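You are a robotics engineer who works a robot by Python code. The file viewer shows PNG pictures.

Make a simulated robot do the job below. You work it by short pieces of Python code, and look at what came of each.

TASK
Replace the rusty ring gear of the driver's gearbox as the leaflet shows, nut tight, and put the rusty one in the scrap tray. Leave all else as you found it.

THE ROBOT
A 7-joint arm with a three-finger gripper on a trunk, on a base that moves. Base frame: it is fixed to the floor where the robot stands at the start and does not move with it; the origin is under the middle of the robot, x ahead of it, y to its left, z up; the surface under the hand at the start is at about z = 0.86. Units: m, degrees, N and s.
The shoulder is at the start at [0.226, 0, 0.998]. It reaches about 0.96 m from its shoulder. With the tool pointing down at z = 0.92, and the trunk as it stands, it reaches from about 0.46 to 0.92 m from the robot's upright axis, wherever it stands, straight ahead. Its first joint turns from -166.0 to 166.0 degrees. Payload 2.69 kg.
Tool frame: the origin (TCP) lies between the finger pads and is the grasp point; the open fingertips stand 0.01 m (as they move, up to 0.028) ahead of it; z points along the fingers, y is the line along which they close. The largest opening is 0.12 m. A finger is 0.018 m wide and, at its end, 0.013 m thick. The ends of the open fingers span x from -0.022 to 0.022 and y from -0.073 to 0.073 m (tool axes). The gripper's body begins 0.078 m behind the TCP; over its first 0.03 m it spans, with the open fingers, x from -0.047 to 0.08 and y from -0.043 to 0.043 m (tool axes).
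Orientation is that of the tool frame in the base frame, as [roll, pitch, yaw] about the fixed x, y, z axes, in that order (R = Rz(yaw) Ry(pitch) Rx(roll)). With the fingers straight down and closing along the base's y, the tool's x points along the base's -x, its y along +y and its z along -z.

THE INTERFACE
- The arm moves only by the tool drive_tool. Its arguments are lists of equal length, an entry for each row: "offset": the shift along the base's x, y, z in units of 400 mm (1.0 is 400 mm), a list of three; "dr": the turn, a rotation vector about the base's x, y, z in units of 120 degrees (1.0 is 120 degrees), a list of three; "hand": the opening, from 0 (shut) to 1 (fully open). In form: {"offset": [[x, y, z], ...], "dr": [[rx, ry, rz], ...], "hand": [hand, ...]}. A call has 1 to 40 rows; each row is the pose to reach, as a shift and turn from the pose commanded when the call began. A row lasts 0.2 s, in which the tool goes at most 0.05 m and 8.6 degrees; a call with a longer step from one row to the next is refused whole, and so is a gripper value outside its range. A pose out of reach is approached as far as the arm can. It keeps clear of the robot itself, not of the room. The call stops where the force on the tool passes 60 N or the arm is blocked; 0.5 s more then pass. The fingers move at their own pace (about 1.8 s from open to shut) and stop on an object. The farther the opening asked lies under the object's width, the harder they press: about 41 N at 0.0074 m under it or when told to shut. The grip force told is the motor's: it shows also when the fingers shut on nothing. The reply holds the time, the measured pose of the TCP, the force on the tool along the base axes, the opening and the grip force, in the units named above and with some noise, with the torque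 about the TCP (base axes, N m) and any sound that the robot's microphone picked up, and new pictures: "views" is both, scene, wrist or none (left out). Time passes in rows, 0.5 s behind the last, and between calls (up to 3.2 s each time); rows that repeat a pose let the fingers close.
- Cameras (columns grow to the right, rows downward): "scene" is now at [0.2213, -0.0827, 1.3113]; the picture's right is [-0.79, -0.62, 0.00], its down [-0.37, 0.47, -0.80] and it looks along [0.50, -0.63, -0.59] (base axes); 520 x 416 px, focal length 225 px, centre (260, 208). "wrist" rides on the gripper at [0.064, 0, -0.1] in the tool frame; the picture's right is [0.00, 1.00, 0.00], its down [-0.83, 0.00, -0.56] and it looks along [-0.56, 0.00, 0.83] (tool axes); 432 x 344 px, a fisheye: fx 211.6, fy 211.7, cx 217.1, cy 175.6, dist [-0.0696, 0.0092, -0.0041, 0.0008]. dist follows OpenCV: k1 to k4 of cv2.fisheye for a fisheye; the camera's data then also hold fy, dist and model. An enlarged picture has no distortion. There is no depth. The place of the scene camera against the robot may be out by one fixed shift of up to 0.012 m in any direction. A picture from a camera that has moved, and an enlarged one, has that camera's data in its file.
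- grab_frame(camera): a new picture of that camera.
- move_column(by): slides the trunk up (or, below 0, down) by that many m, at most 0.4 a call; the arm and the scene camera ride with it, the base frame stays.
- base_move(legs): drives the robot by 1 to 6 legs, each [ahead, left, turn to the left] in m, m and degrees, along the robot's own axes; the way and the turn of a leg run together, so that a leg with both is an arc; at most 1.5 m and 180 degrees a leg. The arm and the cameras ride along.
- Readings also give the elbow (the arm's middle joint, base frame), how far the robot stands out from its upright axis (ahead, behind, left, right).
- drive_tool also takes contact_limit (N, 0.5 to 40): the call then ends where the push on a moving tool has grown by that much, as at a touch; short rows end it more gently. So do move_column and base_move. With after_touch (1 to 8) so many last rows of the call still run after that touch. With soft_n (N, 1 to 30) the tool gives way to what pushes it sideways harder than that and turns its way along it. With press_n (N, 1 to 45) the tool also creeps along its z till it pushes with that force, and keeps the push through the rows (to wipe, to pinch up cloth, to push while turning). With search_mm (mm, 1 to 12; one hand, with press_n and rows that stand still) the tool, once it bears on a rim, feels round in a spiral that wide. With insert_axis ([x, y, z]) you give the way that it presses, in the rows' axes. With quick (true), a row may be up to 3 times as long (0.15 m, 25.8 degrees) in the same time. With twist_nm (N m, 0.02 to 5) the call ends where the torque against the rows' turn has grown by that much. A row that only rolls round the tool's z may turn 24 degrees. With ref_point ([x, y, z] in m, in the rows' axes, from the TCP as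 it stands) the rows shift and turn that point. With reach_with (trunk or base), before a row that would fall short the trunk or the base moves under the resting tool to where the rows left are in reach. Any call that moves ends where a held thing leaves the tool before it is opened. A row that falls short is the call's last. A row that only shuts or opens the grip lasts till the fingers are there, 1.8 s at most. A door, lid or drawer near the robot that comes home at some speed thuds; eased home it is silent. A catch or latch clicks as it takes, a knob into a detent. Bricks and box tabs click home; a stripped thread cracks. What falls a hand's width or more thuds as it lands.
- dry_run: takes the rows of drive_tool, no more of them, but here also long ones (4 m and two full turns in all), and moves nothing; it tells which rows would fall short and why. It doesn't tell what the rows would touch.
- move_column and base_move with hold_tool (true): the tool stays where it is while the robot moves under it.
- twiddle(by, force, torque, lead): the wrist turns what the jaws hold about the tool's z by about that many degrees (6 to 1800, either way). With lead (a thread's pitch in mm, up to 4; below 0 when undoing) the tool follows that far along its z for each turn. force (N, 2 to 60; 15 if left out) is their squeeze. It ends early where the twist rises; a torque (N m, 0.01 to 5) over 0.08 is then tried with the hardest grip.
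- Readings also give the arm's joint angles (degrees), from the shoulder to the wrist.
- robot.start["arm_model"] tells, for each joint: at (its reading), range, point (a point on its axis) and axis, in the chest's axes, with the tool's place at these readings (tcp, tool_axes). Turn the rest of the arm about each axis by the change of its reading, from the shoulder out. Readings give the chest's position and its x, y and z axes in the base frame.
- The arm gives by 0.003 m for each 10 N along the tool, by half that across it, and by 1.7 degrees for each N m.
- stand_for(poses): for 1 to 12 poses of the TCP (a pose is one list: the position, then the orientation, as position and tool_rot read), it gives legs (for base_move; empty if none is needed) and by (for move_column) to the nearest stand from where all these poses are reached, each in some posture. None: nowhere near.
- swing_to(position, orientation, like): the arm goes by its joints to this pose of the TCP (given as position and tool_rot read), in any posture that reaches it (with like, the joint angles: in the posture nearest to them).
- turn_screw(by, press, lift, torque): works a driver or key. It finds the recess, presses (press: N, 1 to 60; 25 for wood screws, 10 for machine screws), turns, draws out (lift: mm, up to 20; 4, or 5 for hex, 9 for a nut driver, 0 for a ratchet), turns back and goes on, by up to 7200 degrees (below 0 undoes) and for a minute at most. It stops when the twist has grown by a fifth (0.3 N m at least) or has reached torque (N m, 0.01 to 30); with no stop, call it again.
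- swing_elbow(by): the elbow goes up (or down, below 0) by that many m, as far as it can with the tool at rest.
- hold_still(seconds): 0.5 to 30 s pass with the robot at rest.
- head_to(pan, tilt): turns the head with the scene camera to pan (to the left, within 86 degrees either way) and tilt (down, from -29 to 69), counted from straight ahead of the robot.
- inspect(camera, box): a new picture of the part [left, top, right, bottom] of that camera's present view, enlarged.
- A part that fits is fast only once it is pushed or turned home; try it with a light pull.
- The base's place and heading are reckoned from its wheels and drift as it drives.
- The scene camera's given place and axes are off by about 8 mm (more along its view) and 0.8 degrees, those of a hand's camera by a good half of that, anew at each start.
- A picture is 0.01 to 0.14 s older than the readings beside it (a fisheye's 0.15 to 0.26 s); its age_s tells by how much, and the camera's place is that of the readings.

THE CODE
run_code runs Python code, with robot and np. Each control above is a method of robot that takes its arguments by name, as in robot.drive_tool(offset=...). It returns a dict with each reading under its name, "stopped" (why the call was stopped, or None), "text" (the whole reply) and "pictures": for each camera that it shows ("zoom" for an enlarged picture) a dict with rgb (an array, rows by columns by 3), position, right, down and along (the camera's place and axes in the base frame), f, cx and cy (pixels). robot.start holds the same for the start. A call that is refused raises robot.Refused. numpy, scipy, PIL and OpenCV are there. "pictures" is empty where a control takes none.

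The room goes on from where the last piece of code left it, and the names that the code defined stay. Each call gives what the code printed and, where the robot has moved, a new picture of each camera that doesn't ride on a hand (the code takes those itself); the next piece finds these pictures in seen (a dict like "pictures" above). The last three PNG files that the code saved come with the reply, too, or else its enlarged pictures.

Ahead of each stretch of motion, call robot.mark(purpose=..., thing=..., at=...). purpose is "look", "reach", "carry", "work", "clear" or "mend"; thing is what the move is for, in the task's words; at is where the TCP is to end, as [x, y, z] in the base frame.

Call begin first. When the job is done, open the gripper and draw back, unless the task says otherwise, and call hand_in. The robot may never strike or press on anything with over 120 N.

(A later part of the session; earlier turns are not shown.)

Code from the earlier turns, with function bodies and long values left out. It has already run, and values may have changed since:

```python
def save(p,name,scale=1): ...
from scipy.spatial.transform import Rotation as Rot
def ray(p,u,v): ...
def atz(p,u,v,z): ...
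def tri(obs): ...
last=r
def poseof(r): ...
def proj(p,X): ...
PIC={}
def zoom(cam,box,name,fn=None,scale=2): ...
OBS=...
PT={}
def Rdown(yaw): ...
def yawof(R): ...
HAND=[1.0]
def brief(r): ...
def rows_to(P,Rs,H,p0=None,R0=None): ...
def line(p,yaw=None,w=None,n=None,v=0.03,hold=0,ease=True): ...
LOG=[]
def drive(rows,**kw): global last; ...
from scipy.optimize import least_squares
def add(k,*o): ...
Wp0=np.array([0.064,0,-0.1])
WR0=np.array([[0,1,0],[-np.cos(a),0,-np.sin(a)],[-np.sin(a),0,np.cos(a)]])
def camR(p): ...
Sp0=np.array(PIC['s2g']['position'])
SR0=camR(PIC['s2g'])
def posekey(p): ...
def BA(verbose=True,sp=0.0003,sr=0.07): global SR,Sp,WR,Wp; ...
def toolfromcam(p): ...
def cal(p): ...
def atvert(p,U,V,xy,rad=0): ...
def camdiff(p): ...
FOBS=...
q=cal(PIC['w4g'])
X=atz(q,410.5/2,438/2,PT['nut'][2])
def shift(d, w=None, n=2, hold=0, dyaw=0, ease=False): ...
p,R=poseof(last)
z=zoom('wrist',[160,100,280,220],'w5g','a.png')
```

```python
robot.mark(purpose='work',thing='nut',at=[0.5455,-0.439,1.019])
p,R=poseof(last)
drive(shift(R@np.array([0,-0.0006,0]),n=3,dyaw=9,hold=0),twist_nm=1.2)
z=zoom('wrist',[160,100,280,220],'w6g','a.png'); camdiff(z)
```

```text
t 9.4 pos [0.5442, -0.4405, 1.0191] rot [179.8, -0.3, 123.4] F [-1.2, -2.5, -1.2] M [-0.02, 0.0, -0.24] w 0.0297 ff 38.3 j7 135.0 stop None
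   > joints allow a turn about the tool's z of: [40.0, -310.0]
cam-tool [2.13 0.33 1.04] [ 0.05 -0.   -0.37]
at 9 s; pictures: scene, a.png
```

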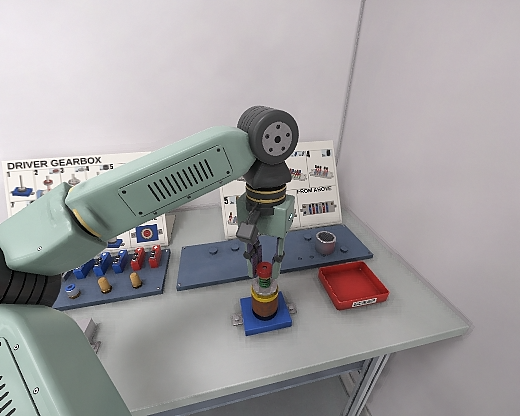

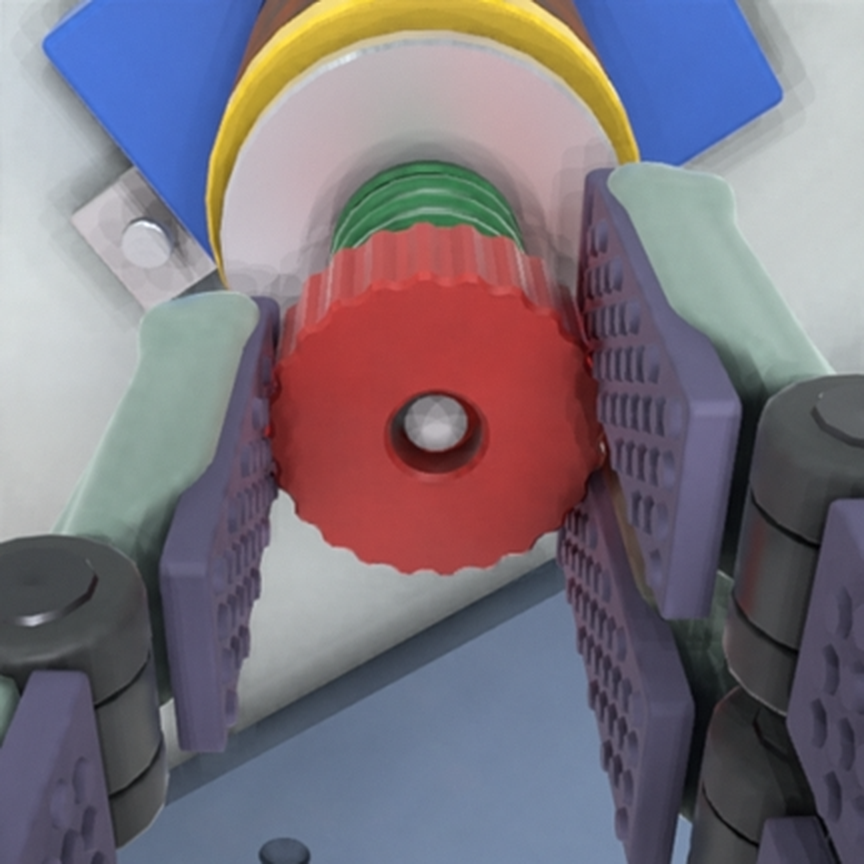

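```python
drive(shift([0,0,0.0005],n=21,dyaw=171,hold=0),twist_nm=1.0)
z=zoom('wrist',[160,100,280,220],'w7g','a.png'); camdiff(z)
z=zoom('scene',[222,245,308,314],'s7f','b.png')
```

```text
t 14.0 pos [0.5424, -0.4376, 1.0197] rot [179.8, 0.4, -65.1] F [-5.7, 7.8, -1.1] M [0.21, 0.02, -0.02] w 0.0296 ff 37.7 j7 -31.6 stop None
   > joints allow a turn about the tool's z of: [210.0, -140.0]
cam-tool [-0.1  -0.62 -0.23] [ 0.06  0.19 -0.26]
at 14 s; pictures: scene, a.png, b.png
```

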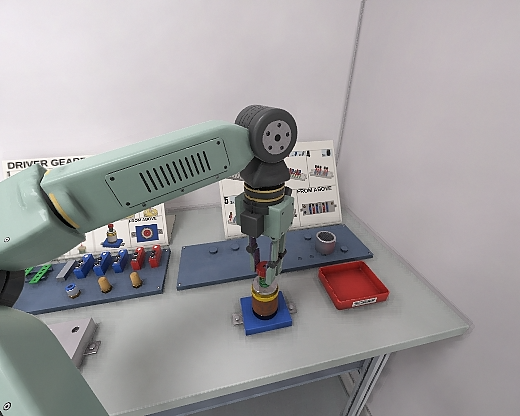

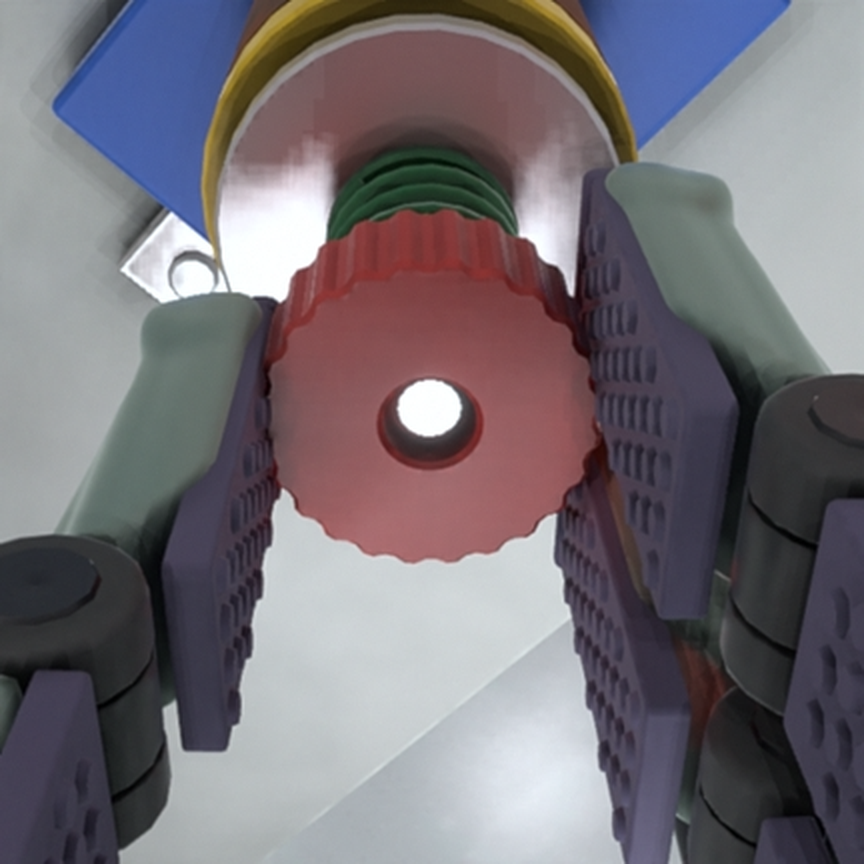

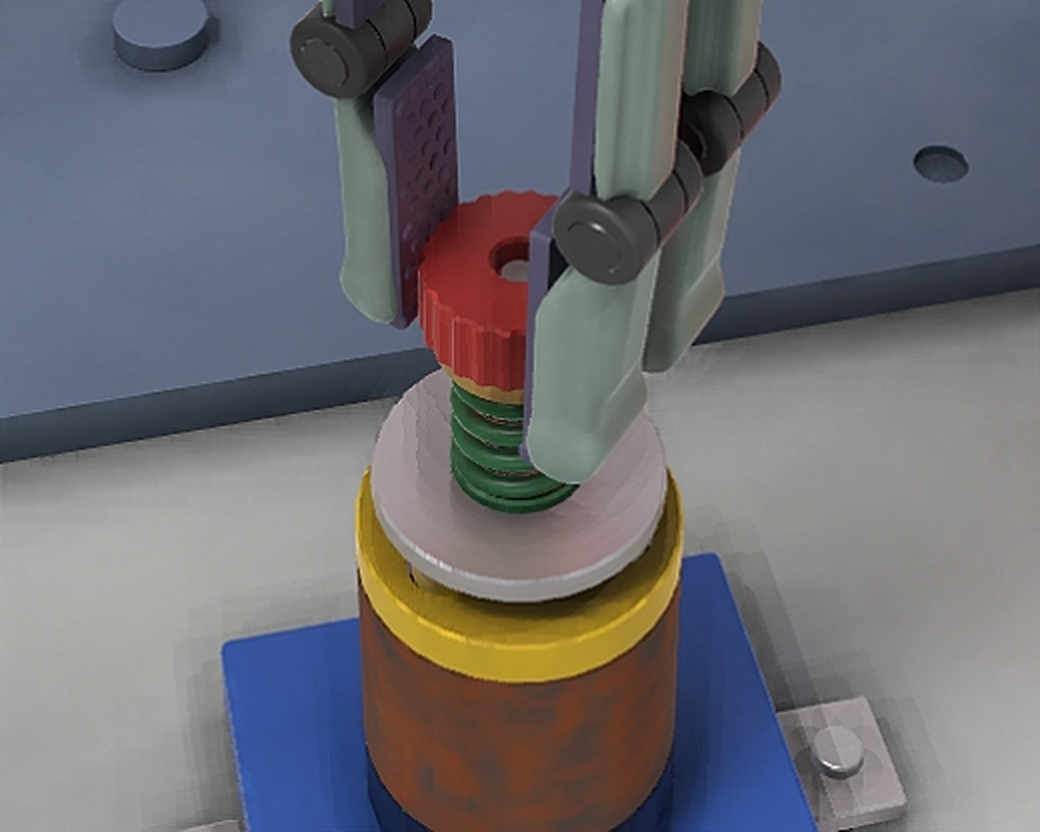

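```python
last=robot.twiddle(by=-720,force=15,lead=-1.25); brief(last); HAND[0]=last['width']/0.12
z=zoom('wrist',[160,100,280,220],'w8g','a.png'); camdiff(z)
z=zoom('scene',[222,245,308,314],'s8f','b.png')
```

```text
t 70.0 pos [0.5444, -0.4394, 1.0221] rot [179.8, -0.7, -65.8] F [-0.5, 0.6, 0.0] M [-0.02, -0.02, 0.0] w 0.0446 ff 0.0 j7 -33.7 stop None
   > mean force: [-0.01, -0.1, 0.24]
   > fingers rolled: -720.0
   > strokes: 6
cam-tool [-1.75  0.37 -0.08] [-0.05  0.06 -0.06]
at 70 s; pictures: scene, a.png, b.png
```

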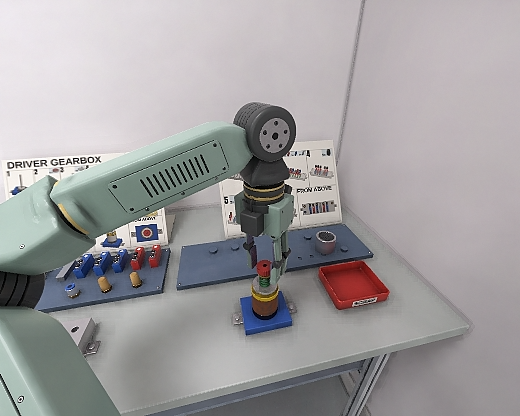

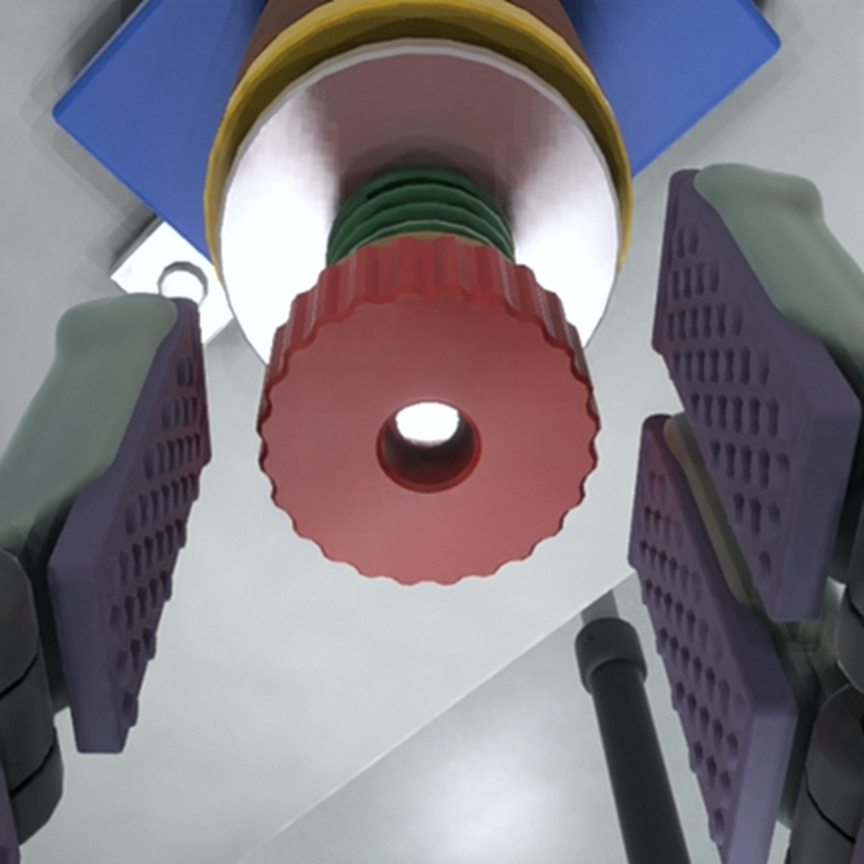

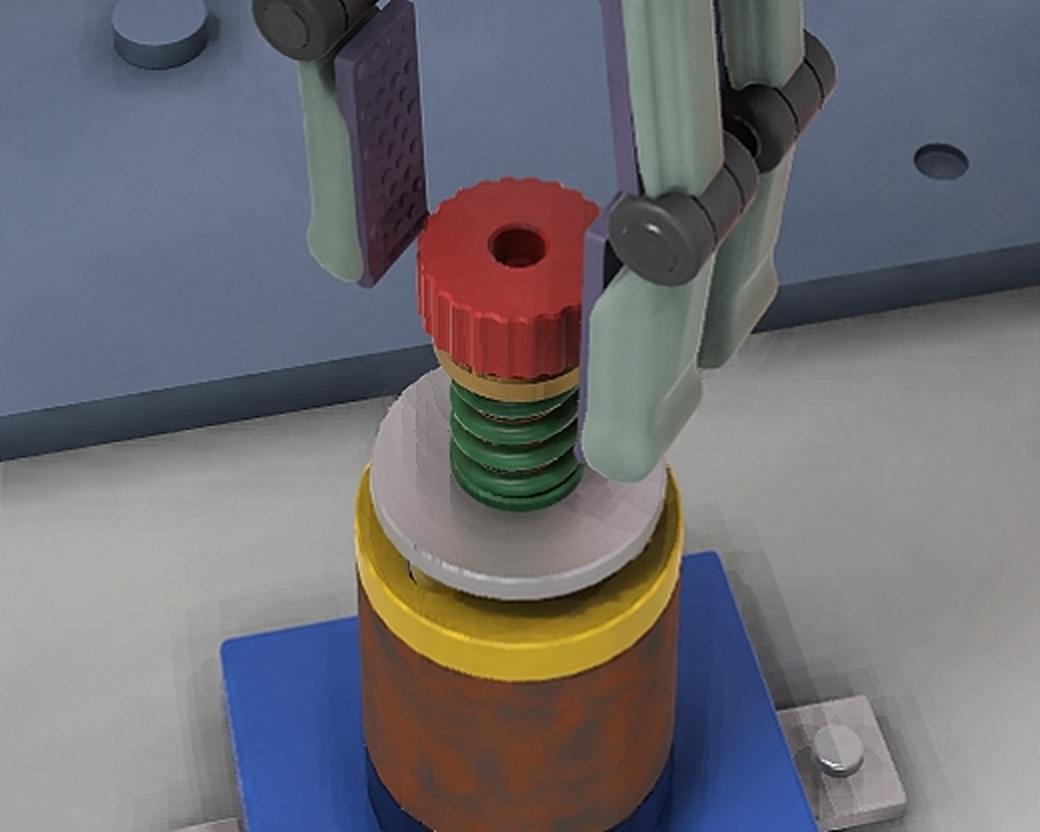

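```python
import time; t0=time.time()
last=robot.twiddle(by=-1800,force=15,lead=-1.25); brief(last); HAND[0]=last['width']/0.12
print(time.time()-t0)
z=zoom('wrist',[160,100,280,220],'w9g','a.png'); camdiff(z)
z=zoom('scene',[222,245,308,314],'s9f','b.png')
```

```text
t 119.8 pos [0.5439, -0.4391, 1.0282] rot [-179.6, 0.2, 54.2] F [-0.2, -0.2, 0.1] M [0.0, 0.0, 0.01] w 0.0297 ff 41.1 j7 -148.3 stop it has come off its thread and is still held
   > fingers rolled: -660.0
   > strokes: 6
   > stopped: it has come off its thread and is still held
25.998278617858887
cam-tool [ 0.82 -0.81  0.43] [ 0.05 -0.04 -0.25]
at 120 s; pictures: scene, a.png, b.png
```

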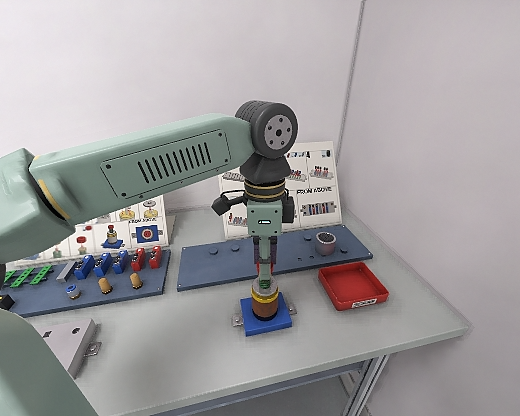

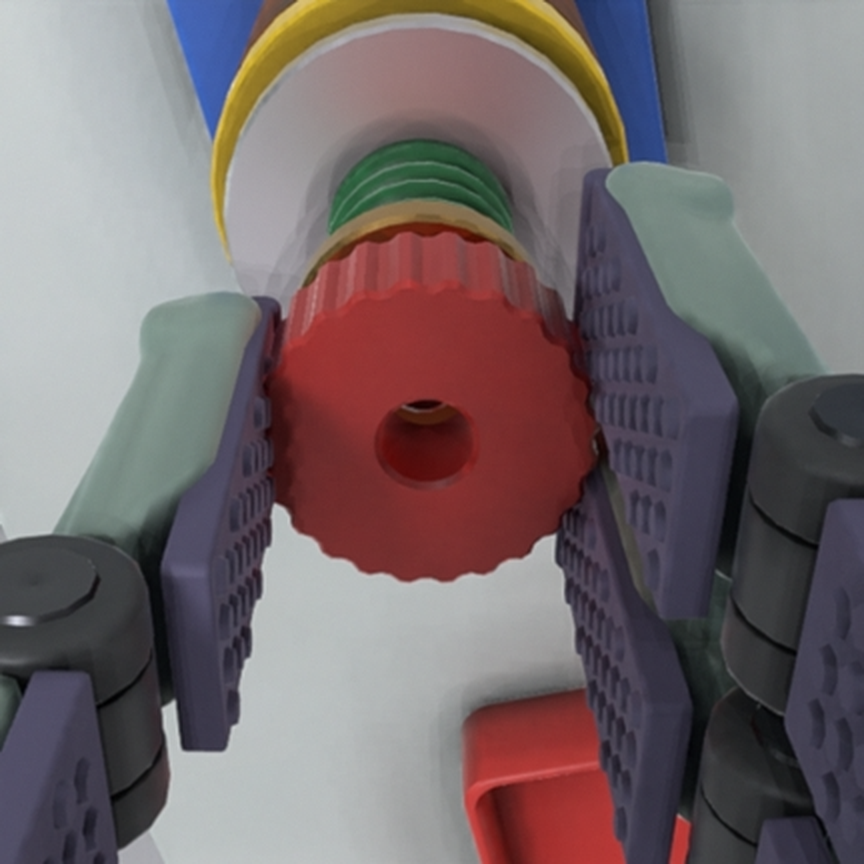

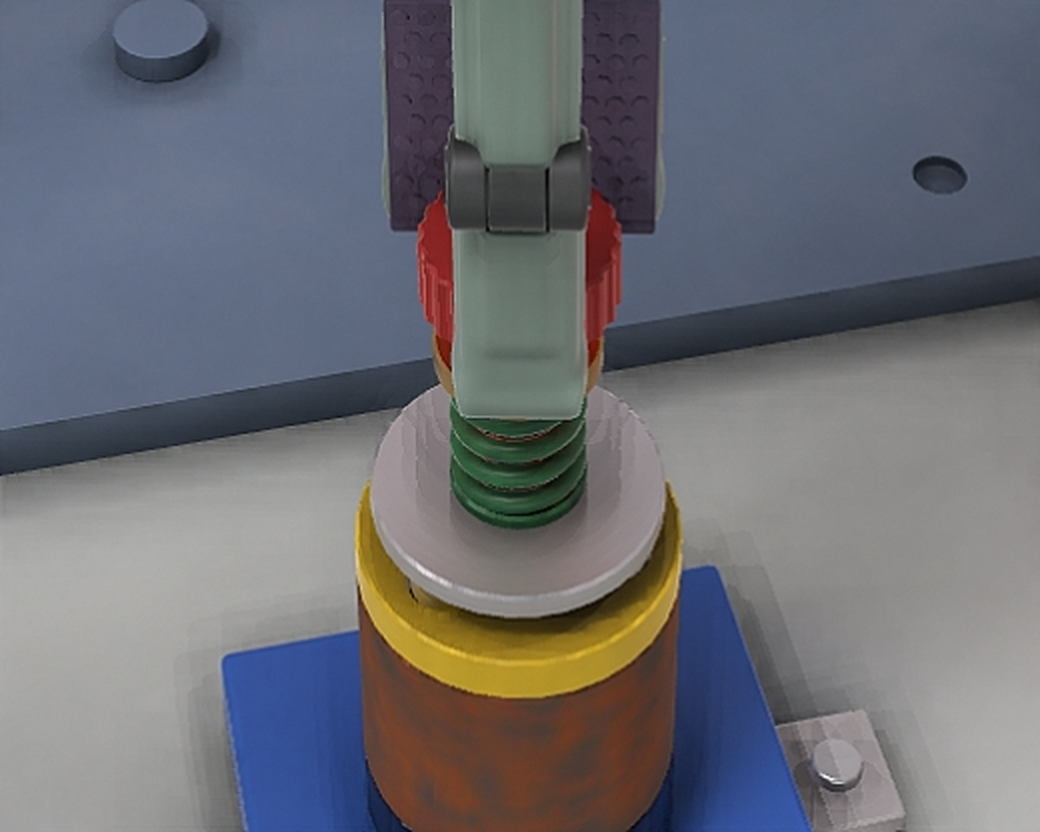

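```python
NB=np.array([np.cos(np.radians(-22)),np.sin(np.radians(-22)),0]); UB=np.array([-NB[1],NB[0],0]); ZB=np.array([0,0,1.])
zs=[poseof(r)[1][:,2] for r in LOG[1:]]+[poseof(last)[1][:,2]]; print(np.array(zs), np.mean(zs,0))
zm=np.mean(zs,0); zm/=np.linalg.norm(zm)
C=dict(p=np.array([0.544,-0.4393,1.028]),R=Rot.from_rotvec(np.cross([0,0,-1.],zm)).as_matrix()@Rdown(54.4),vp=0.6**2,vr=0.15**2,yaw=54.4+360)
def drive(rows,upd=True,**kw):
    global last
    last=robot.drive_tool(**rows,**kw); HAND[0]=rows['hand'][-1]; LOG.append(last); brief(last)
    pm,Rm=poseof(last)
    d=np.array(rows['offset'][-1])*0.4; dR=Rot.from_rotvec(np.radians(np.array(rows['dr'][-1])*120)).as_matrix()
    C['p']=C['p']+d; C['R']=dR@C['R']; C['vp']+=0.1**2+(np.linalg.norm(d)*1.5)**2; C['vr']+=0.03**2
    if last['stopped'] or 'press_n' in kw or 'soft_n' in kw:
        C['p'][2]=pm[2]; C['vp']+=0.3**2
        if np.linalg.norm(C['p']-pm)>0.004: C['p']=pm.copy(); C['vp']=0.7**2
        if np.degrees(np.linalg.norm(Rot.from_matrix(Rm@C['R'].T).as_rotvec()))>1.2: C['R']=Rdown(yawof(Rm)-yawof(C['R']))@Rdown(0).T@C['R']
    e=pm-C['p']; er=Rot.from_matrix(Rm@C['R'].T).as_rotvec()
    if upd:
        k=C['vp']/(C['vp']+0.8**2); C['p']=C['p']+k*e; C['vp']*=1-k
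        k=C['vr']/(C['vr']+0.25**2); C['R']=Rot.from_rotvec(k*er).as_matrix()@C['R']; C['vr']*=1-k
    C['yaw']+=(yawof(C['R'])-C['yaw']+180)%360-180
    print('   est',C['p'],'yaw %.1f'%C['yaw'],'tilt',np.degrees(C['R'][:2,2]).round(2),'meas-est',(e*1000).round(1),np.degrees(er).round(2),'elbow',last['elbow'])
    return last
def trap(n,r=0.25):
    t=(np.arange(n)+0.5)/n; v=np.minimum(1,np.minimum(t,1-t)/r); s=np.cumsum(v); return s/s[-1]
def path(pts,n,yaw=None,w=None,wspan=(0,0),yspan=(0,1),rad=0.02,hold=0,r=0.25,level=True):
    # polyline from the commanded pose through pts, corners rounded, trapezoid speed
    P=[C['p'].copy()]+[np.array(p,float) for p in pts]; Q=[P[0]]
    for i in range(1,len(P)-1):
        a,b,c=P[i-1],P[i],P[i+1]; la,lc=np.linalg.norm(b-a),np.linalg.norm(c-b); rr=rad[i-1] if hasattr(rad,'__len__') else rad
        A=b+(a-b)/la*min(rr,la*(0.5 if i>1 else 0.999)); B=b+(c-b)/lc*min(rr,lc*(0.5 if i<len(P)-2 else 0.999))
        Q+=[(1-t)**2*A+2*t*(1-t)*b+t*t*B for t in np.linspace(0,1,15)]
    Q=np.array(Q+[P[-1]]); L=np.r_[0,np.cumsum(np.linalg.norm(np.diff(Q,axis=0),axis=1)+1e-9)]
    s=trap(n,r) if n>2 else np.arange(1,n+1)/n
    X=np.c_[[np.interp(s*L[-1],L,Q[:,k]) for k in range(3)]].T
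    y0=C['yaw']; y1=y0 if yaw is None else yaw
    i0,i1=int(round(yspan[0]*n)),int(round(yspan[1]*n)); sy=np.r_[np.zeros(i0),trap(i1-i0,0.12) if i1-i0>2 else np.arange(1,i1-i0+1)/(i1-i0),np.ones(n-i1)]
    tv=Rot.from_matrix(Rdown(y0)@C['R'].T).as_rotvec()*(1 if level else 0)
    Rs=[Rot.from_euler('z',(y1-y0)*a,degrees=True).as_matrix()@Rot.from_rotvec(tv*a).as_matrix()@C['R'] for a in sy]
    h0=HAND[0]; h1=h0 if w is None else w/0.12
    H=[h1 if (i+1)/n>=wspan[1] else (h0 if (i+1)/n<=wspan[0] else h0+(h1-h0)*((i+1)/n-wspan[0])/(wspan[1]-wspan[0])) for i in range(n)]
    rows=rows_to(list(X)+[X[-1]]*hold,Rs+[Rs[-1]]*hold,H+[H[-1]]*hold,C['p'],C['R'])
    if abs(y1-y0)>170:  # keep the rotation vector continuous past half a turn
        for i,a in enumerate(np.r_[sy,np.ones(hold)]):
            v=np.array(rows['dr'][i])*120
            if abs((y1-y0)*a)>90 and np.sign(v[2])!=np.sign(y1-y0): v=v*(1-360/np.linalg.norm(v)); rows['dr'][i]=(v/120).tolist()
    return rows
G=np.array([0.544,-0.4393,0])
NUTSPOT=G+0.20*UB+0.01*NB
HAND[0]=0.022/0.12
rows=path([G*[1,1,0]+[0,0,1.062],NUTSPOT+[0,0,1.03],NUTSPOT+[0,0,0.898]],40,yaw=158,rad=[0.018,0.09],yspan=(0.075,0.975))
print(np.c_[np.array(rows['offset'])*400,np.array(rows['dr'])*120].round(1)[::3])
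print(robot.dry_run(**rows)['text'])
```

```text
[[ 0.004   0.0038 -1.    ]
 [-0.0022  0.0047 -1.    ]
 [ 0.      0.0063 -1.    ]
 [-0.0061  0.0049 -1.    ]
 [-0.0077  0.0013 -1.    ]] [-0.0024  0.0042 -1.    ]
[[   0.     0.     0.6    0.     0.     0. ]
 [   0.     0.     8.9   -0.    -0.    -0.9]
 [   1.1    2.4   26.7   -0.    -0.   -15. ]
 [  12.3   26.5   29.3   -0.    -0.   -39.2]
 [  26.1   56.3   24.1   -0.1    0.   -63.5]
 [  39.9   86.1   18.8   -0.1    0.   -87.8]
 [  53.6  115.7   12.7   -0.1    0.1 -112. ]
 [  66.5  143.5   -0.1   -0.1    0.1 -136.3]
 [  76.6  165.4  -22.6   -0.2    0.2 -160.5]
 [  82.4  177.9  -52.7   -0.1    0.3 -184.8]
 [  84.1  181.6  -85.1   -0.1    0.4 -209.1]
 [  84.2  181.7 -110.    -0.     0.6 -233.3]
 [  84.2  181.7 -125.     0.1    0.7 -252.7]
 [  84.2  181.7 -130.     0.1    0.8 -256.4]]
every row is in reach
at 120 s; pictures: scene
```

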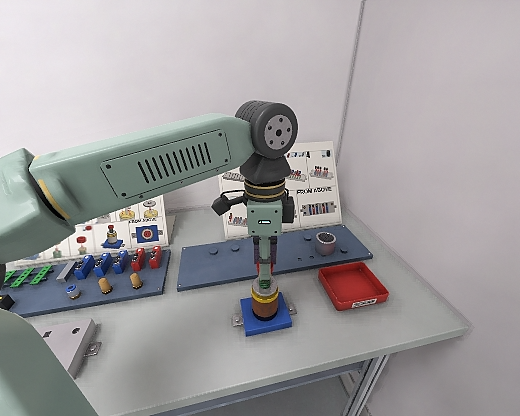

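```python
robot.mark(purpose='carry',thing='nut',at=(NUTSPOT+[0,0,0.887]).tolist())
drive(rows)
z=zoom('wrist',[160,100,280,220],'w10g','a.png'); camdiff(z)
z=zoom('scene',[222,245,308,314],'s10g','b.png')
print(last['joint angles'])
```

```text
t 127.9 pos [0.6273, -0.2577, 0.8996] rot [-180.0, 0.2, 157.9] F [0.1, 0.4, -0.3] M [0.02, -0.04, 0.0] w 0.0297 ff 40.9 j7 130.8 stop None
   > joints allow a turn about the tool's z of: [40.0, -100.0]
   est [ 0.6278 -0.2576  0.8987] yaw 518.0 tilt [ 0.05 -0.02] meas-est [-0.9 -0.1  1.6] [-0.08 -0.19 -0.1 ] elbow [0.4859, 0.0652, 1.0674]
cam-tool [ 0.83  1.65 -0.43] [ 0.19  0.08 -0.2 ]
[-79.6, 98.8, 71.7, 125.8, 72.1, 99.1, 130.8]
at 128 s; pictures: scene, a.png, b.png
```

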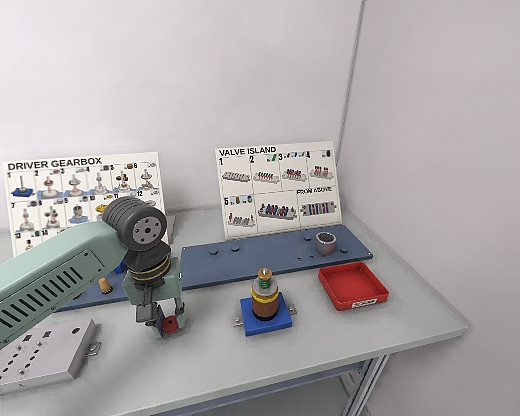

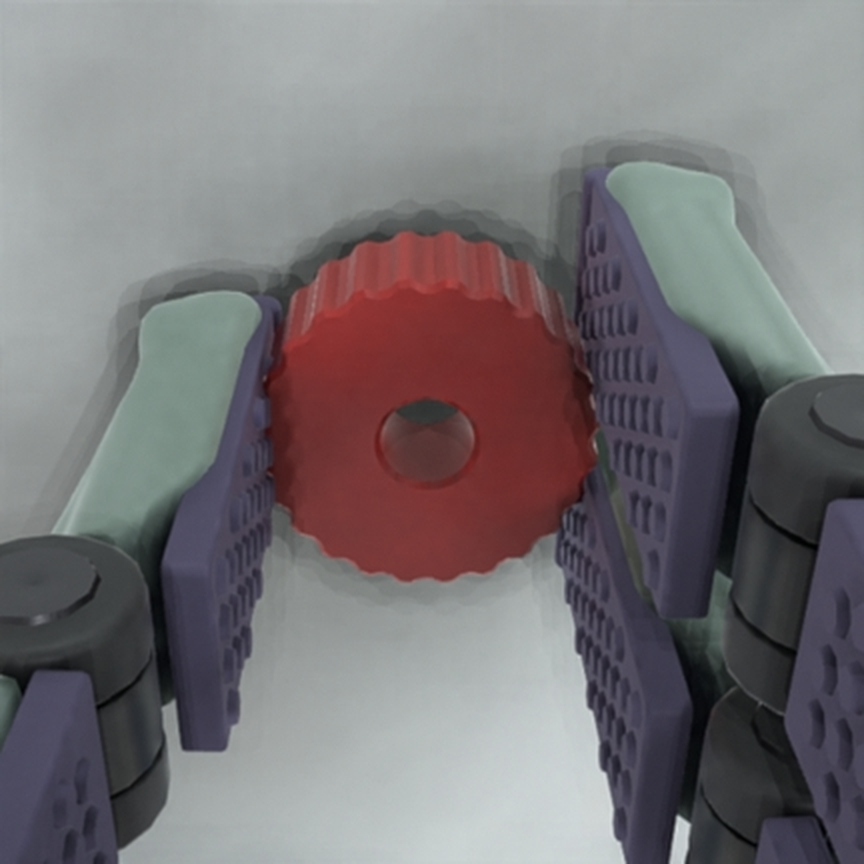

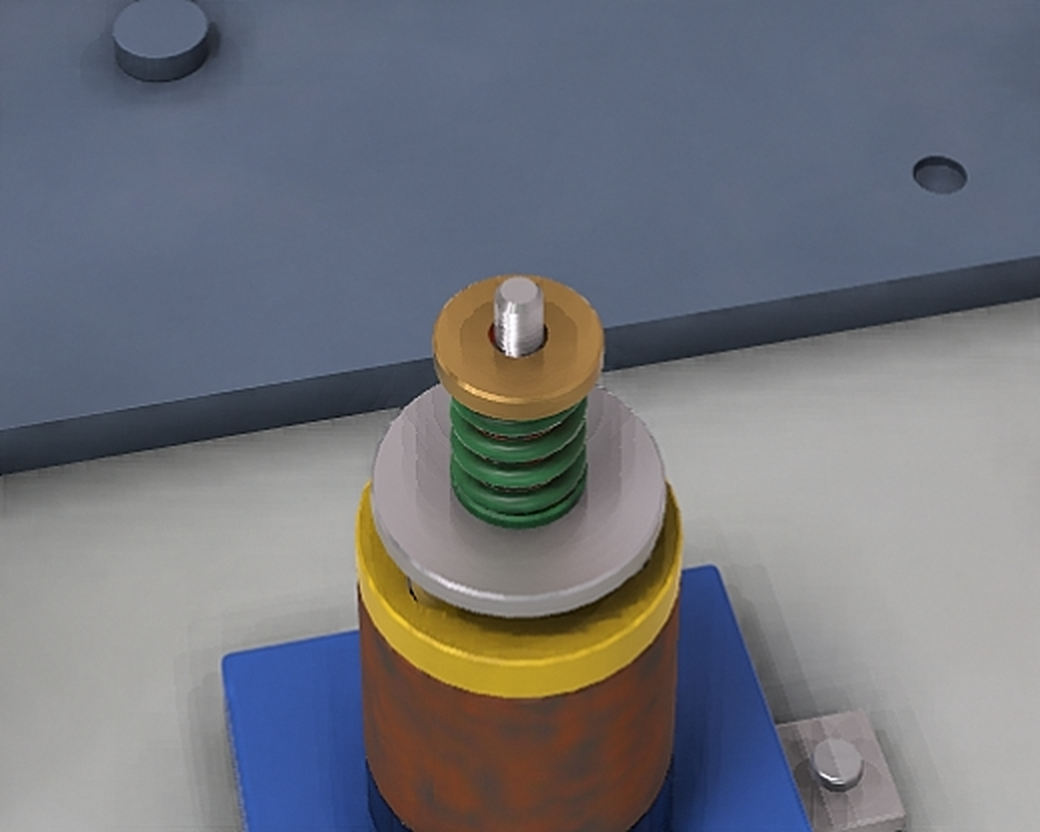

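```python
drive(shift([0,0,-0.018],n=9),contact_limit=3)
z=zoom('wrist',[160,100,280,220],'w11g','a.png'); camdiff(z)
z=zoom('scene',[0,148,170,250],'lf','b.png')
```

```text
t 130.0 pos [0.6277, -0.2576, 0.8879] rot [-180.0, 0.2, 157.9] F [0.6, -0.4, 1.1] M [0.06, 0.04, 0.04] w 0.0297 ff 40.4 j7 130.5 stop stopped in row 8: the force on the tool changed by as much as was asked; the commanded pose now lies on the row's line, as far along as the tool got
   > joints allow a turn about the tool's z of: [40.0, -110.0]
   > stopped in row 8: the force on the tool changed by as much as was asked; the commanded pose now lies on the row's line, as far along as the tool got
   est [ 0.6278 -0.2576  0.8879] yaw 518.0 tilt [ 0.08 -0.03] meas-est [-0.1  0.   0. ] [-0.05 -0.13 -0.07] elbow [0.4837, 0.0693, 1.0606]
cam-tool [0.01 0.34 0.49] [ 0.12  0.1  -0.34]
at 130 s; pictures: scene, a.png, b.png
```

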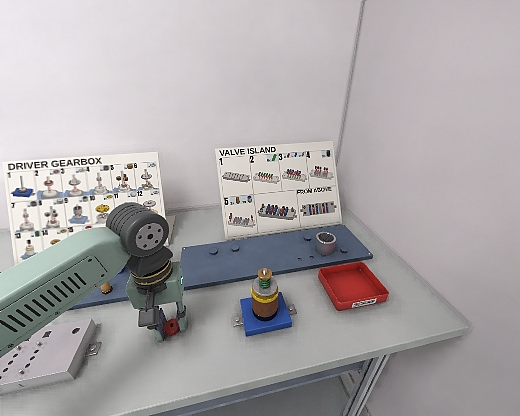

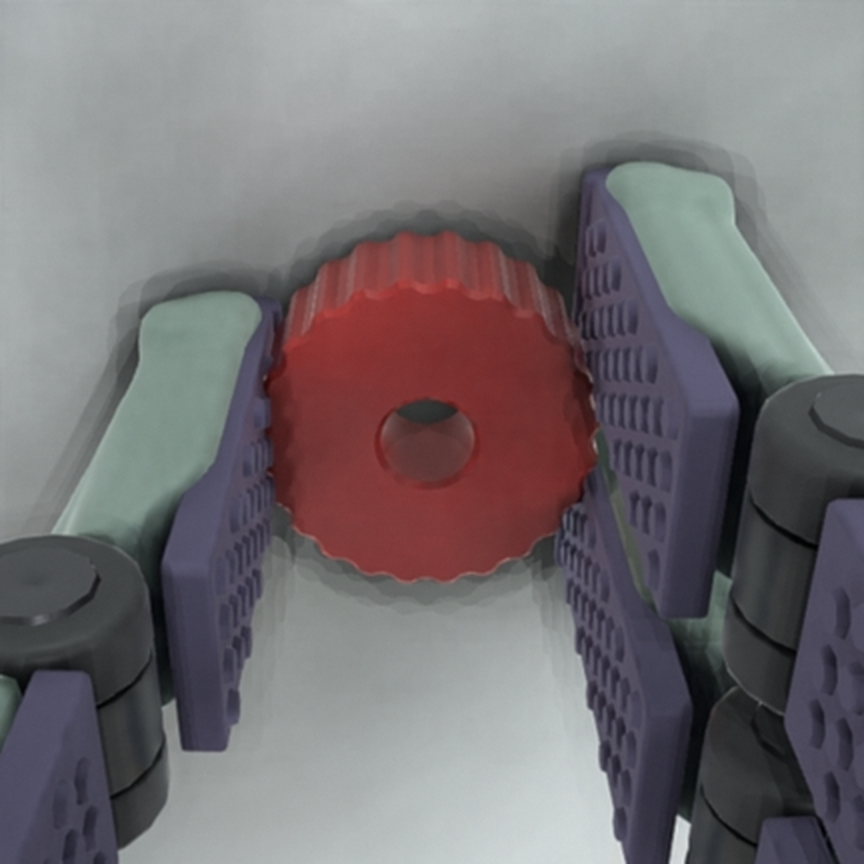

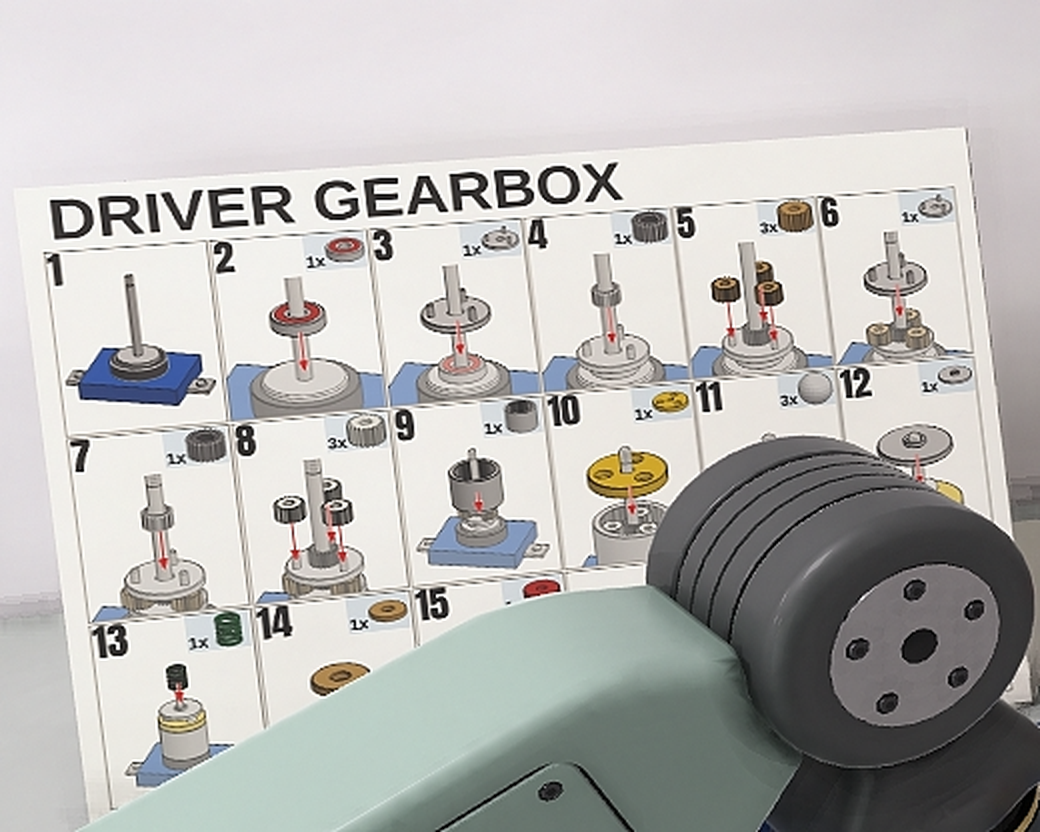

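```python
NUTP=C['p'].copy()
robot.mark(purpose='clear',thing='nut',at=(NUTP+[0,0,0.02]).tolist())
drive(shift([0,0,0.0003],w=0.042,n=1))
zz=zoom('wrist',[160,100,280,220],'w12n')
robot.mark(purpose='reach',thing='pressure plate with spring and washer',at=(G+[0,0,0.978]).tolist())
rows=path([NUTSPOT+[0,0,1.03],G+[0,0,1.062],G+[0,0,0.986]],19,w=0.068,wspan=(0.2,0.55),rad=[0.10,0.035])
print((np.array(rows['offset'])*0.4+C['p']-G).round(3)[8:])
drive(rows)
z=zoom('wrist',[140,70,300,230],'w13g','a.png'); camdiff(z)
z=zoom('scene',[222,265,308,334],'s13g','b.png')
save(PIC['w12n'],'c.png',2)
```

```text
t 130.6 pos [0.6277, -0.2575, 0.8879] rot [-180.0, 0.2, 157.9] F [-0.3, 0.0, -0.2] M [0.01, -0.01, -0.01] w 0.0416 ff 0.1 j7 130.5 stop None
   > joints allow a turn about the tool's z of: [40.0, -110.0]
   est [ 0.6277 -0.2576  0.8881] yaw 517.9 tilt [ 0.1  -0.04] meas-est [-0.1  0.1 -0.3] [-0.04 -0.1  -0.06] elbow [0.4837, 0.0693, 1.0606]
[[0.058 0.124 1.036]
 [0.047 0.102 1.044]
 [0.036 0.078 1.048]
 [0.025 0.055 1.052]
 [0.014 0.031 1.056]
 [0.004 0.008 1.052]
 [0.    0.    1.03 ]
 [0.    0.    1.011]
 [0.    0.    0.997]
 [0.    0.    0.989]
 [0.    0.    0.986]]
t 134.8 pos [0.5449, -0.4391, 0.9857] rot [-179.7, 0.3, 158.1] F [0.3, 0.6, -0.7] M [0.01, 0.01, 0.0] w 0.0682 ff 0.0 j7 102.9 stop None
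   > joints allow a turn about the tool's z of: [70.0, -280.0]
   est [ 0.5443 -0.4392  0.9859] yaw 518.0 tilt [ 0.03 -0.07] meas-est [ 0.9  0.2 -0.3] [-0.39 -0.17  0.15] elbow [0.5694, -0.0849, 1.1463]
cam-tool [ 2.34 -0.25 -1.03] [ 0.1   0.19 -0.32]
at 135 s; pictures: scene, a.png, b.png, c.png
```

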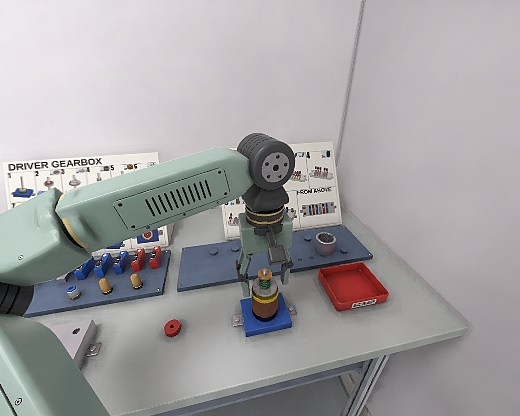

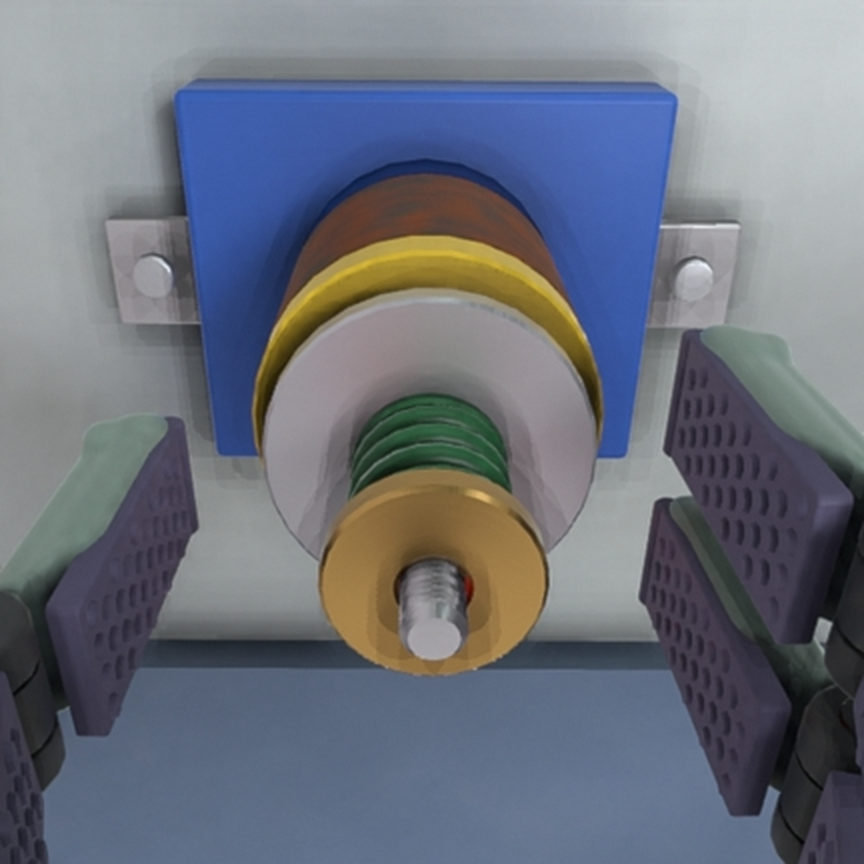

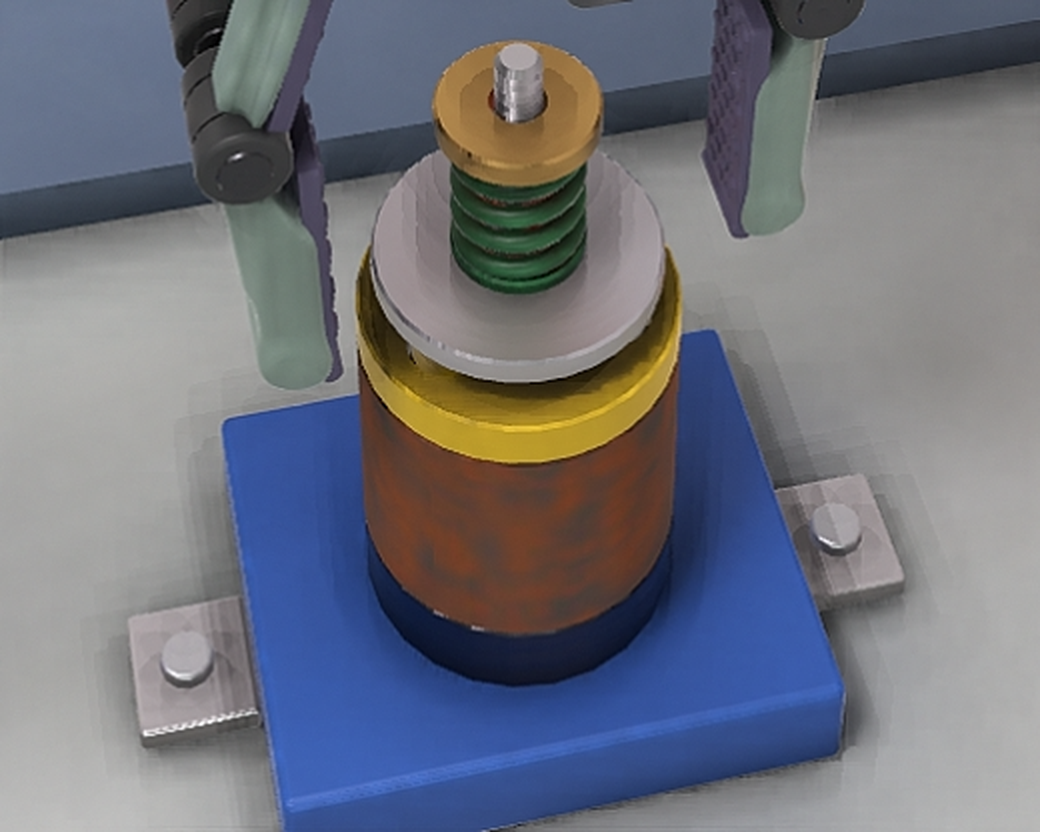

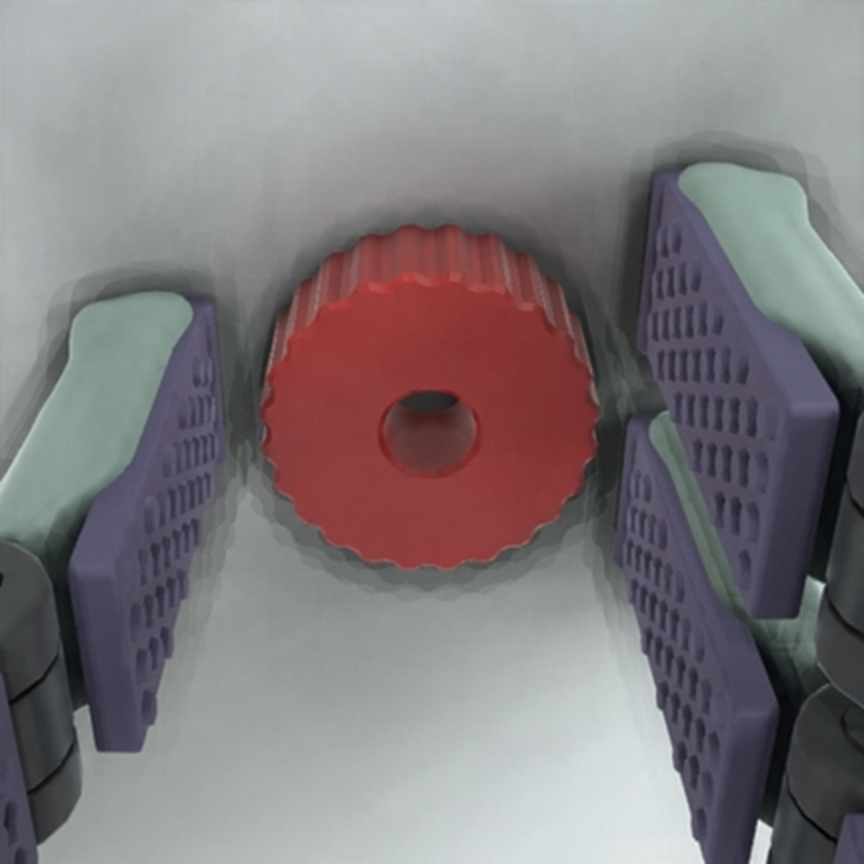

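```python
for n in ['w13g','s13g']: PIC[n]['tp'],PIC[n]['tR']=C['p'].copy(),C['R'].copy()
add('tabL',('w13g',694,279),('s13g',187,655)); add('tabR',('w13g',153,276),('s13g',837,524),('w4g',166,277))
add('cFL',('w13g',676,97),('s13g',286,803)); add('cFR',('w13g',177,94),('s13g',842,683)); add('cBR',('w13g',218,455),('s13g',716,330)); add('cBL',('w13g',627,457),('s13g',223,421))
add('tip',('w13g',434,638),('s13g',519,57),('w4g',410,426),('w3g',421.5,696),('w2g',533,677))
FOBS+=[('w13g',181,419,.009,-1,.0682),('w13g',198,529,-.009,-1,.0682),('w13g',685,332,.022,1,.0682),('w13g',664,451,.004,1,.0682),('w13g',656,500,-.004,1,.0682),('w13g',640,598,-.022,1,.0682),
 ('s13g',341,378,.022,1,.0682),('s13g',731,236,.009,-1,.0682),('s13g',702,156,-.009,-1,.0682)]
PT['tip']=np.array([0.5458,-0.4388,1.002])
def BA(verbose=True,sp=0.0008,sr=0.2,tipmax=0.028):
    names=list(OBS); keys=sorted({posekey(PIC[n]) for o in OBS.values() for n,_,_ in o}|{posekey(PIC[o[0]]) for o in FOBS})
    ws=sorted({o[5] for o in FOBS})
    x0=np.r_[np.zeros(12),np.zeros(12*len(keys)),np.full(len(ws),0.02),0,0,np.concatenate([PT[k] if k in PT else tri([(PIC[n],U/2,V/2) for n,U,V in OBS[k]])[0] for k in names])]
    i1=12+12*len(keys); i2=i1+len(ws)+2
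    used={n for o in OBS.values() for n,_,_ in o}|{o[0] for o in FOBS}
    def cams(x):
        out={}; wr=Rot.from_rotvec(x[3:6]).as_matrix()@WR0; sr_=Rot.from_rotvec(x[9:12]).as_matrix()@SR0; T={}
        for j,k in enumerate(keys):
            i=12+12*j; T[k]=(x[i:i+3],Rot.from_rotvec(x[i+3:i+6]).as_matrix(),x[i+6:i+9],Rot.from_rotvec(x[i+9:i+12]).as_matrix())
        for n in used:
            p=PIC[n]; a,b,c,d=T[KEY[n]]; tp,tR=p['tp']+a,b@p['tR']
            out[n]=(tp,tR)+((tp+tR@(Wp0+x[:3]),wr@tR.T) if p['cam']=='wrist' else (Sp0+x[6:9]+c,d@sr_))
        return out
    KEY={n:posekey(PIC[n]) for n in used}
    def pr(cm,n,X):
        p=PIC[n]; c=cm[n][3]@(X-cm[n][2]); return np.array([p['f']*c[0]/c[2]+p['cx'],p['f']*c[1]/c[2]+p['cy']])*2
    def res(x,lab=False):
        r=[];L=[];cm=cams(x)
        for j,k in enumerate(names):
            for n,U,V in OBS[k]: r+=list((pr(cm,n,x[i2+3*j:i2+3*j+3])-[U,V])/(2.5 if k[0]=='c' else 1.2));L.append((k,n))
        for n,U,V,fx,s,w in FOBS:
            tp,tR=cm[n][:2]; c=0 if abs(fx)<0.01 and s<0 else np.sign(fx)*0.013
            X=tp+tR@np.array([c+(fx-c)*(1+x[i2-1]),s*(w/2+x[i2-2]),x[i1+ws.index(w)]]); r+=list((pr(cm,n,X)-[U,V])/3);L.append(('f%.3f'%fx,n))
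        if lab: return L,np.array(r).reshape(-1,2)
        r+=list(x[:3]/0.004)+list(x[3:6]/np.radians(0.5))+list(x[6:9]/0.01)+list(x[9:12]/np.radians(0.8))
        for j in range(len(keys)):
            i=12+12*j; r+=list(x[i:i+3]/sp)+list(x[i+3:i+6]/np.radians(sr))+list(x[i+6:i+9]/0.0007)+list(x[i+9:i+12]/np.radians(0.1))
        r+=[x[i2-2]/0.001,x[i2-1]/0.1,(x[i1+ws.index(.0438)]-0.0277)/0.0002]
        for k in ['tip','nut']: r+=list((x[i2+3*names.index(k):][:2]-(x[i2+3*names.index('tabL'):][:2]+x[i2+3*names.index('tabR'):][:2])/2)/0.0003)
        return np.array(r)
    s=least_squares(res,x0,x_scale=0.001,loss='soft_l1',f_scale=2); x=s.x
    sd=np.sqrt(np.diag(np.linalg.inv(s.jac.T@s.jac)))
    global Wp,WR,Sp,SR,CM
    Wp=Wp0+x[:3]; WR=Rot.from_rotvec(x[3:6]).as_matrix()@WR0; Sp=Sp0+x[6:9]; SR=Rot.from_rotvec(x[9:12]).as_matrix()@SR0; CM=cams(x)
    for j,k in enumerate(names): PT[k]=x[i2+3*j:i2+3*j+3].copy()
    if verbose:
        print('cost',s.cost,len(s.fun),'wrist',x[:3],np.degrees(x[3:6]),sd[:3],np.degrees(sd[3:6])); print('scene',x[6:9],np.degrees(x[9:12]))
        print('tips',ws,x[i1:i2-2].round(4),x[i2-2:i2])
        y=x[12:i1].reshape(-1,12); print('poses',np.c_[keys,y[:,:3]*1000,np.degrees(y[:,3:6])].round(3))
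        for j,k in enumerate(names): print(k,PT[k],sd[i2+3*j:i2+3*j+3])
        L,r=res(x,True); print([(l,e.round(1).tolist()) for l,e in zip(L,r) if np.abs(e).max()>1.5])
BA()
def fit(n):
    q=dict(PIC[n]); q['tp'],q['tR'],q['position']=CM[n][:3]; q['right'],q['down'],q['along']=CM[n][3]; return q
q=fit('w13g'); print('tip in tool',q['tR'].T@(PT['tip']-q['tp']))
GX=PT['tip'][:2]
q=fit('s13g')
for n,u0,u1,vs in [('washer',433,603,(170,186)),('spring',450,587,(293,)),('plate',372,666,(364,382)),('cage',356,682,(425,463)),('ring',364,674,(634,)),('collar',368,672,(685,))]:
    rad=0.02
    for it in range(5):
        z=atvert(q,519,vs[0],GX,rad); dep=(np.r_[GX,z]-q['position'])@q['along']; rad=(u1-u0)/4/q['f']*dep
    print(n,'dia %.1f'%(rad*2000),[round(float(atvert(q,519,v,GX,rad)),4) for v in vs])
```

```text
cost 57.71096146475269 309 wrist [ 0.0015 -0.0028 -0.0003] [ 0.128  -0.4069  0.0723] [0.0004 0.0004 0.0006] [0.15   0.1477 0.0904]
scene [-0.0067 -0.0059 -0.0039] [-0.2559  0.2396 -0.555 ]
tips [0.0438, 0.0601, 0.0682, 0.1199] [0.0277 0.026  0.0255 0.0095] [0.0005 0.0014]
poses [[ 0.495 -0.495  1.08   0.141  1.144 -0.329  0.125  0.01  -0.236]
 [ 0.544 -0.439  0.986  1.455 -0.149  0.176 -0.288 -0.093 -0.07 ]
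 [ 0.546 -0.438  1.059 -1.042 -0.588  0.523  0.137 -0.004  0.377]
 [ 0.547 -0.438  1.019 -0.309 -0.195 -0.331 -0.139  0.024  0.024]]
nut [ 0.5452 -0.4387  1.0043] [0.0005 0.0005 0.0007]
tabL [ 0.5685 -0.3812  0.8666] [0.0007 0.0006 0.0013]
tabR [ 0.5216 -0.4961  0.8665] [0.0006 0.0006 0.0013]
cFL [ 0.5274 -0.3784  0.8783] [0.0007 0.0006 0.0013]
cFR [ 0.4905 -0.4696  0.8782] [0.0006 0.0006 0.0014]
cBR [ 0.5632 -0.4998  0.8771] [0.0009 0.0008 0.0016]
h1 [ 0.6231 -0.6159  0.8742] [0.0012 0.0013 0.0018]
h2 [ 0.6095 -0.6491  0.8742] [0.0012 0.0016 0.0019]
p3 [ 0.6788 -0.7001  0.8836] [0.0018 0.0022 0.0023]
ring [ 0.6145 -0.7063  0.9179] [0.0014 0.002  0.0019]
p1 [ 0.7923 -0.4264  0.8819] [0.002  0.001  0.0018]
p2 [ 0.7684 -0.4865  0.8814] [0.0019 0.001  0.0019]
p4 [ 0.5748 -0.7462  0.883 ] [0.0013 0.0023 0.0021]
sFL [ 0.7268 -0.3057  0.8744] [0.0017 0.0011 0.0018]
sBL [ 0.8607 -0.3602  0.8739] [0.0034 0.0013 0.0026]
bFL [ 0.7221 -0.2961  0.8738] [0.0017 0.0011 0.0018]
bBL [ 0.873  -0.3564  0.8709] [0.0035 0.0013 0.0027]
cBL [ 0.5996 -0.4076  0.8784] [0.0009 0.0006 0.0015]
tip [ 0.5452 -0.4387  1.0014] [0.0005 0.0005 0.0007]
[(('nut', 's3f'), [-3.2, 0.6]), (('nut', 's4f'), [-0.4, 1.9]), (('cFR', 's13g'), [0.8, 1.7]), (('f0.022', 's3f'), [2.0, -0.0]), (('f-0.004', 's3f'), [1.9, -0.1]), (('f0.009', 's3f'), [2.0, 0.2]), (('f-0.009', 'w2r'), [0.7, -1.6])]
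tip in tool [ 0.0007  0.0003 -0.0153]
washer dia 27.7 [0.9906, 0.987]
spring dia 23.1 [0.9596]
plate dia 49.7 [0.9586, 0.9543]
cage dia 55.7 [0.9477, 0.9383]
ring dia 56.0 [0.8939]
collar dia 55.8 [0.8795]
at 135 s; pictures: none, as the robot has not moved
```

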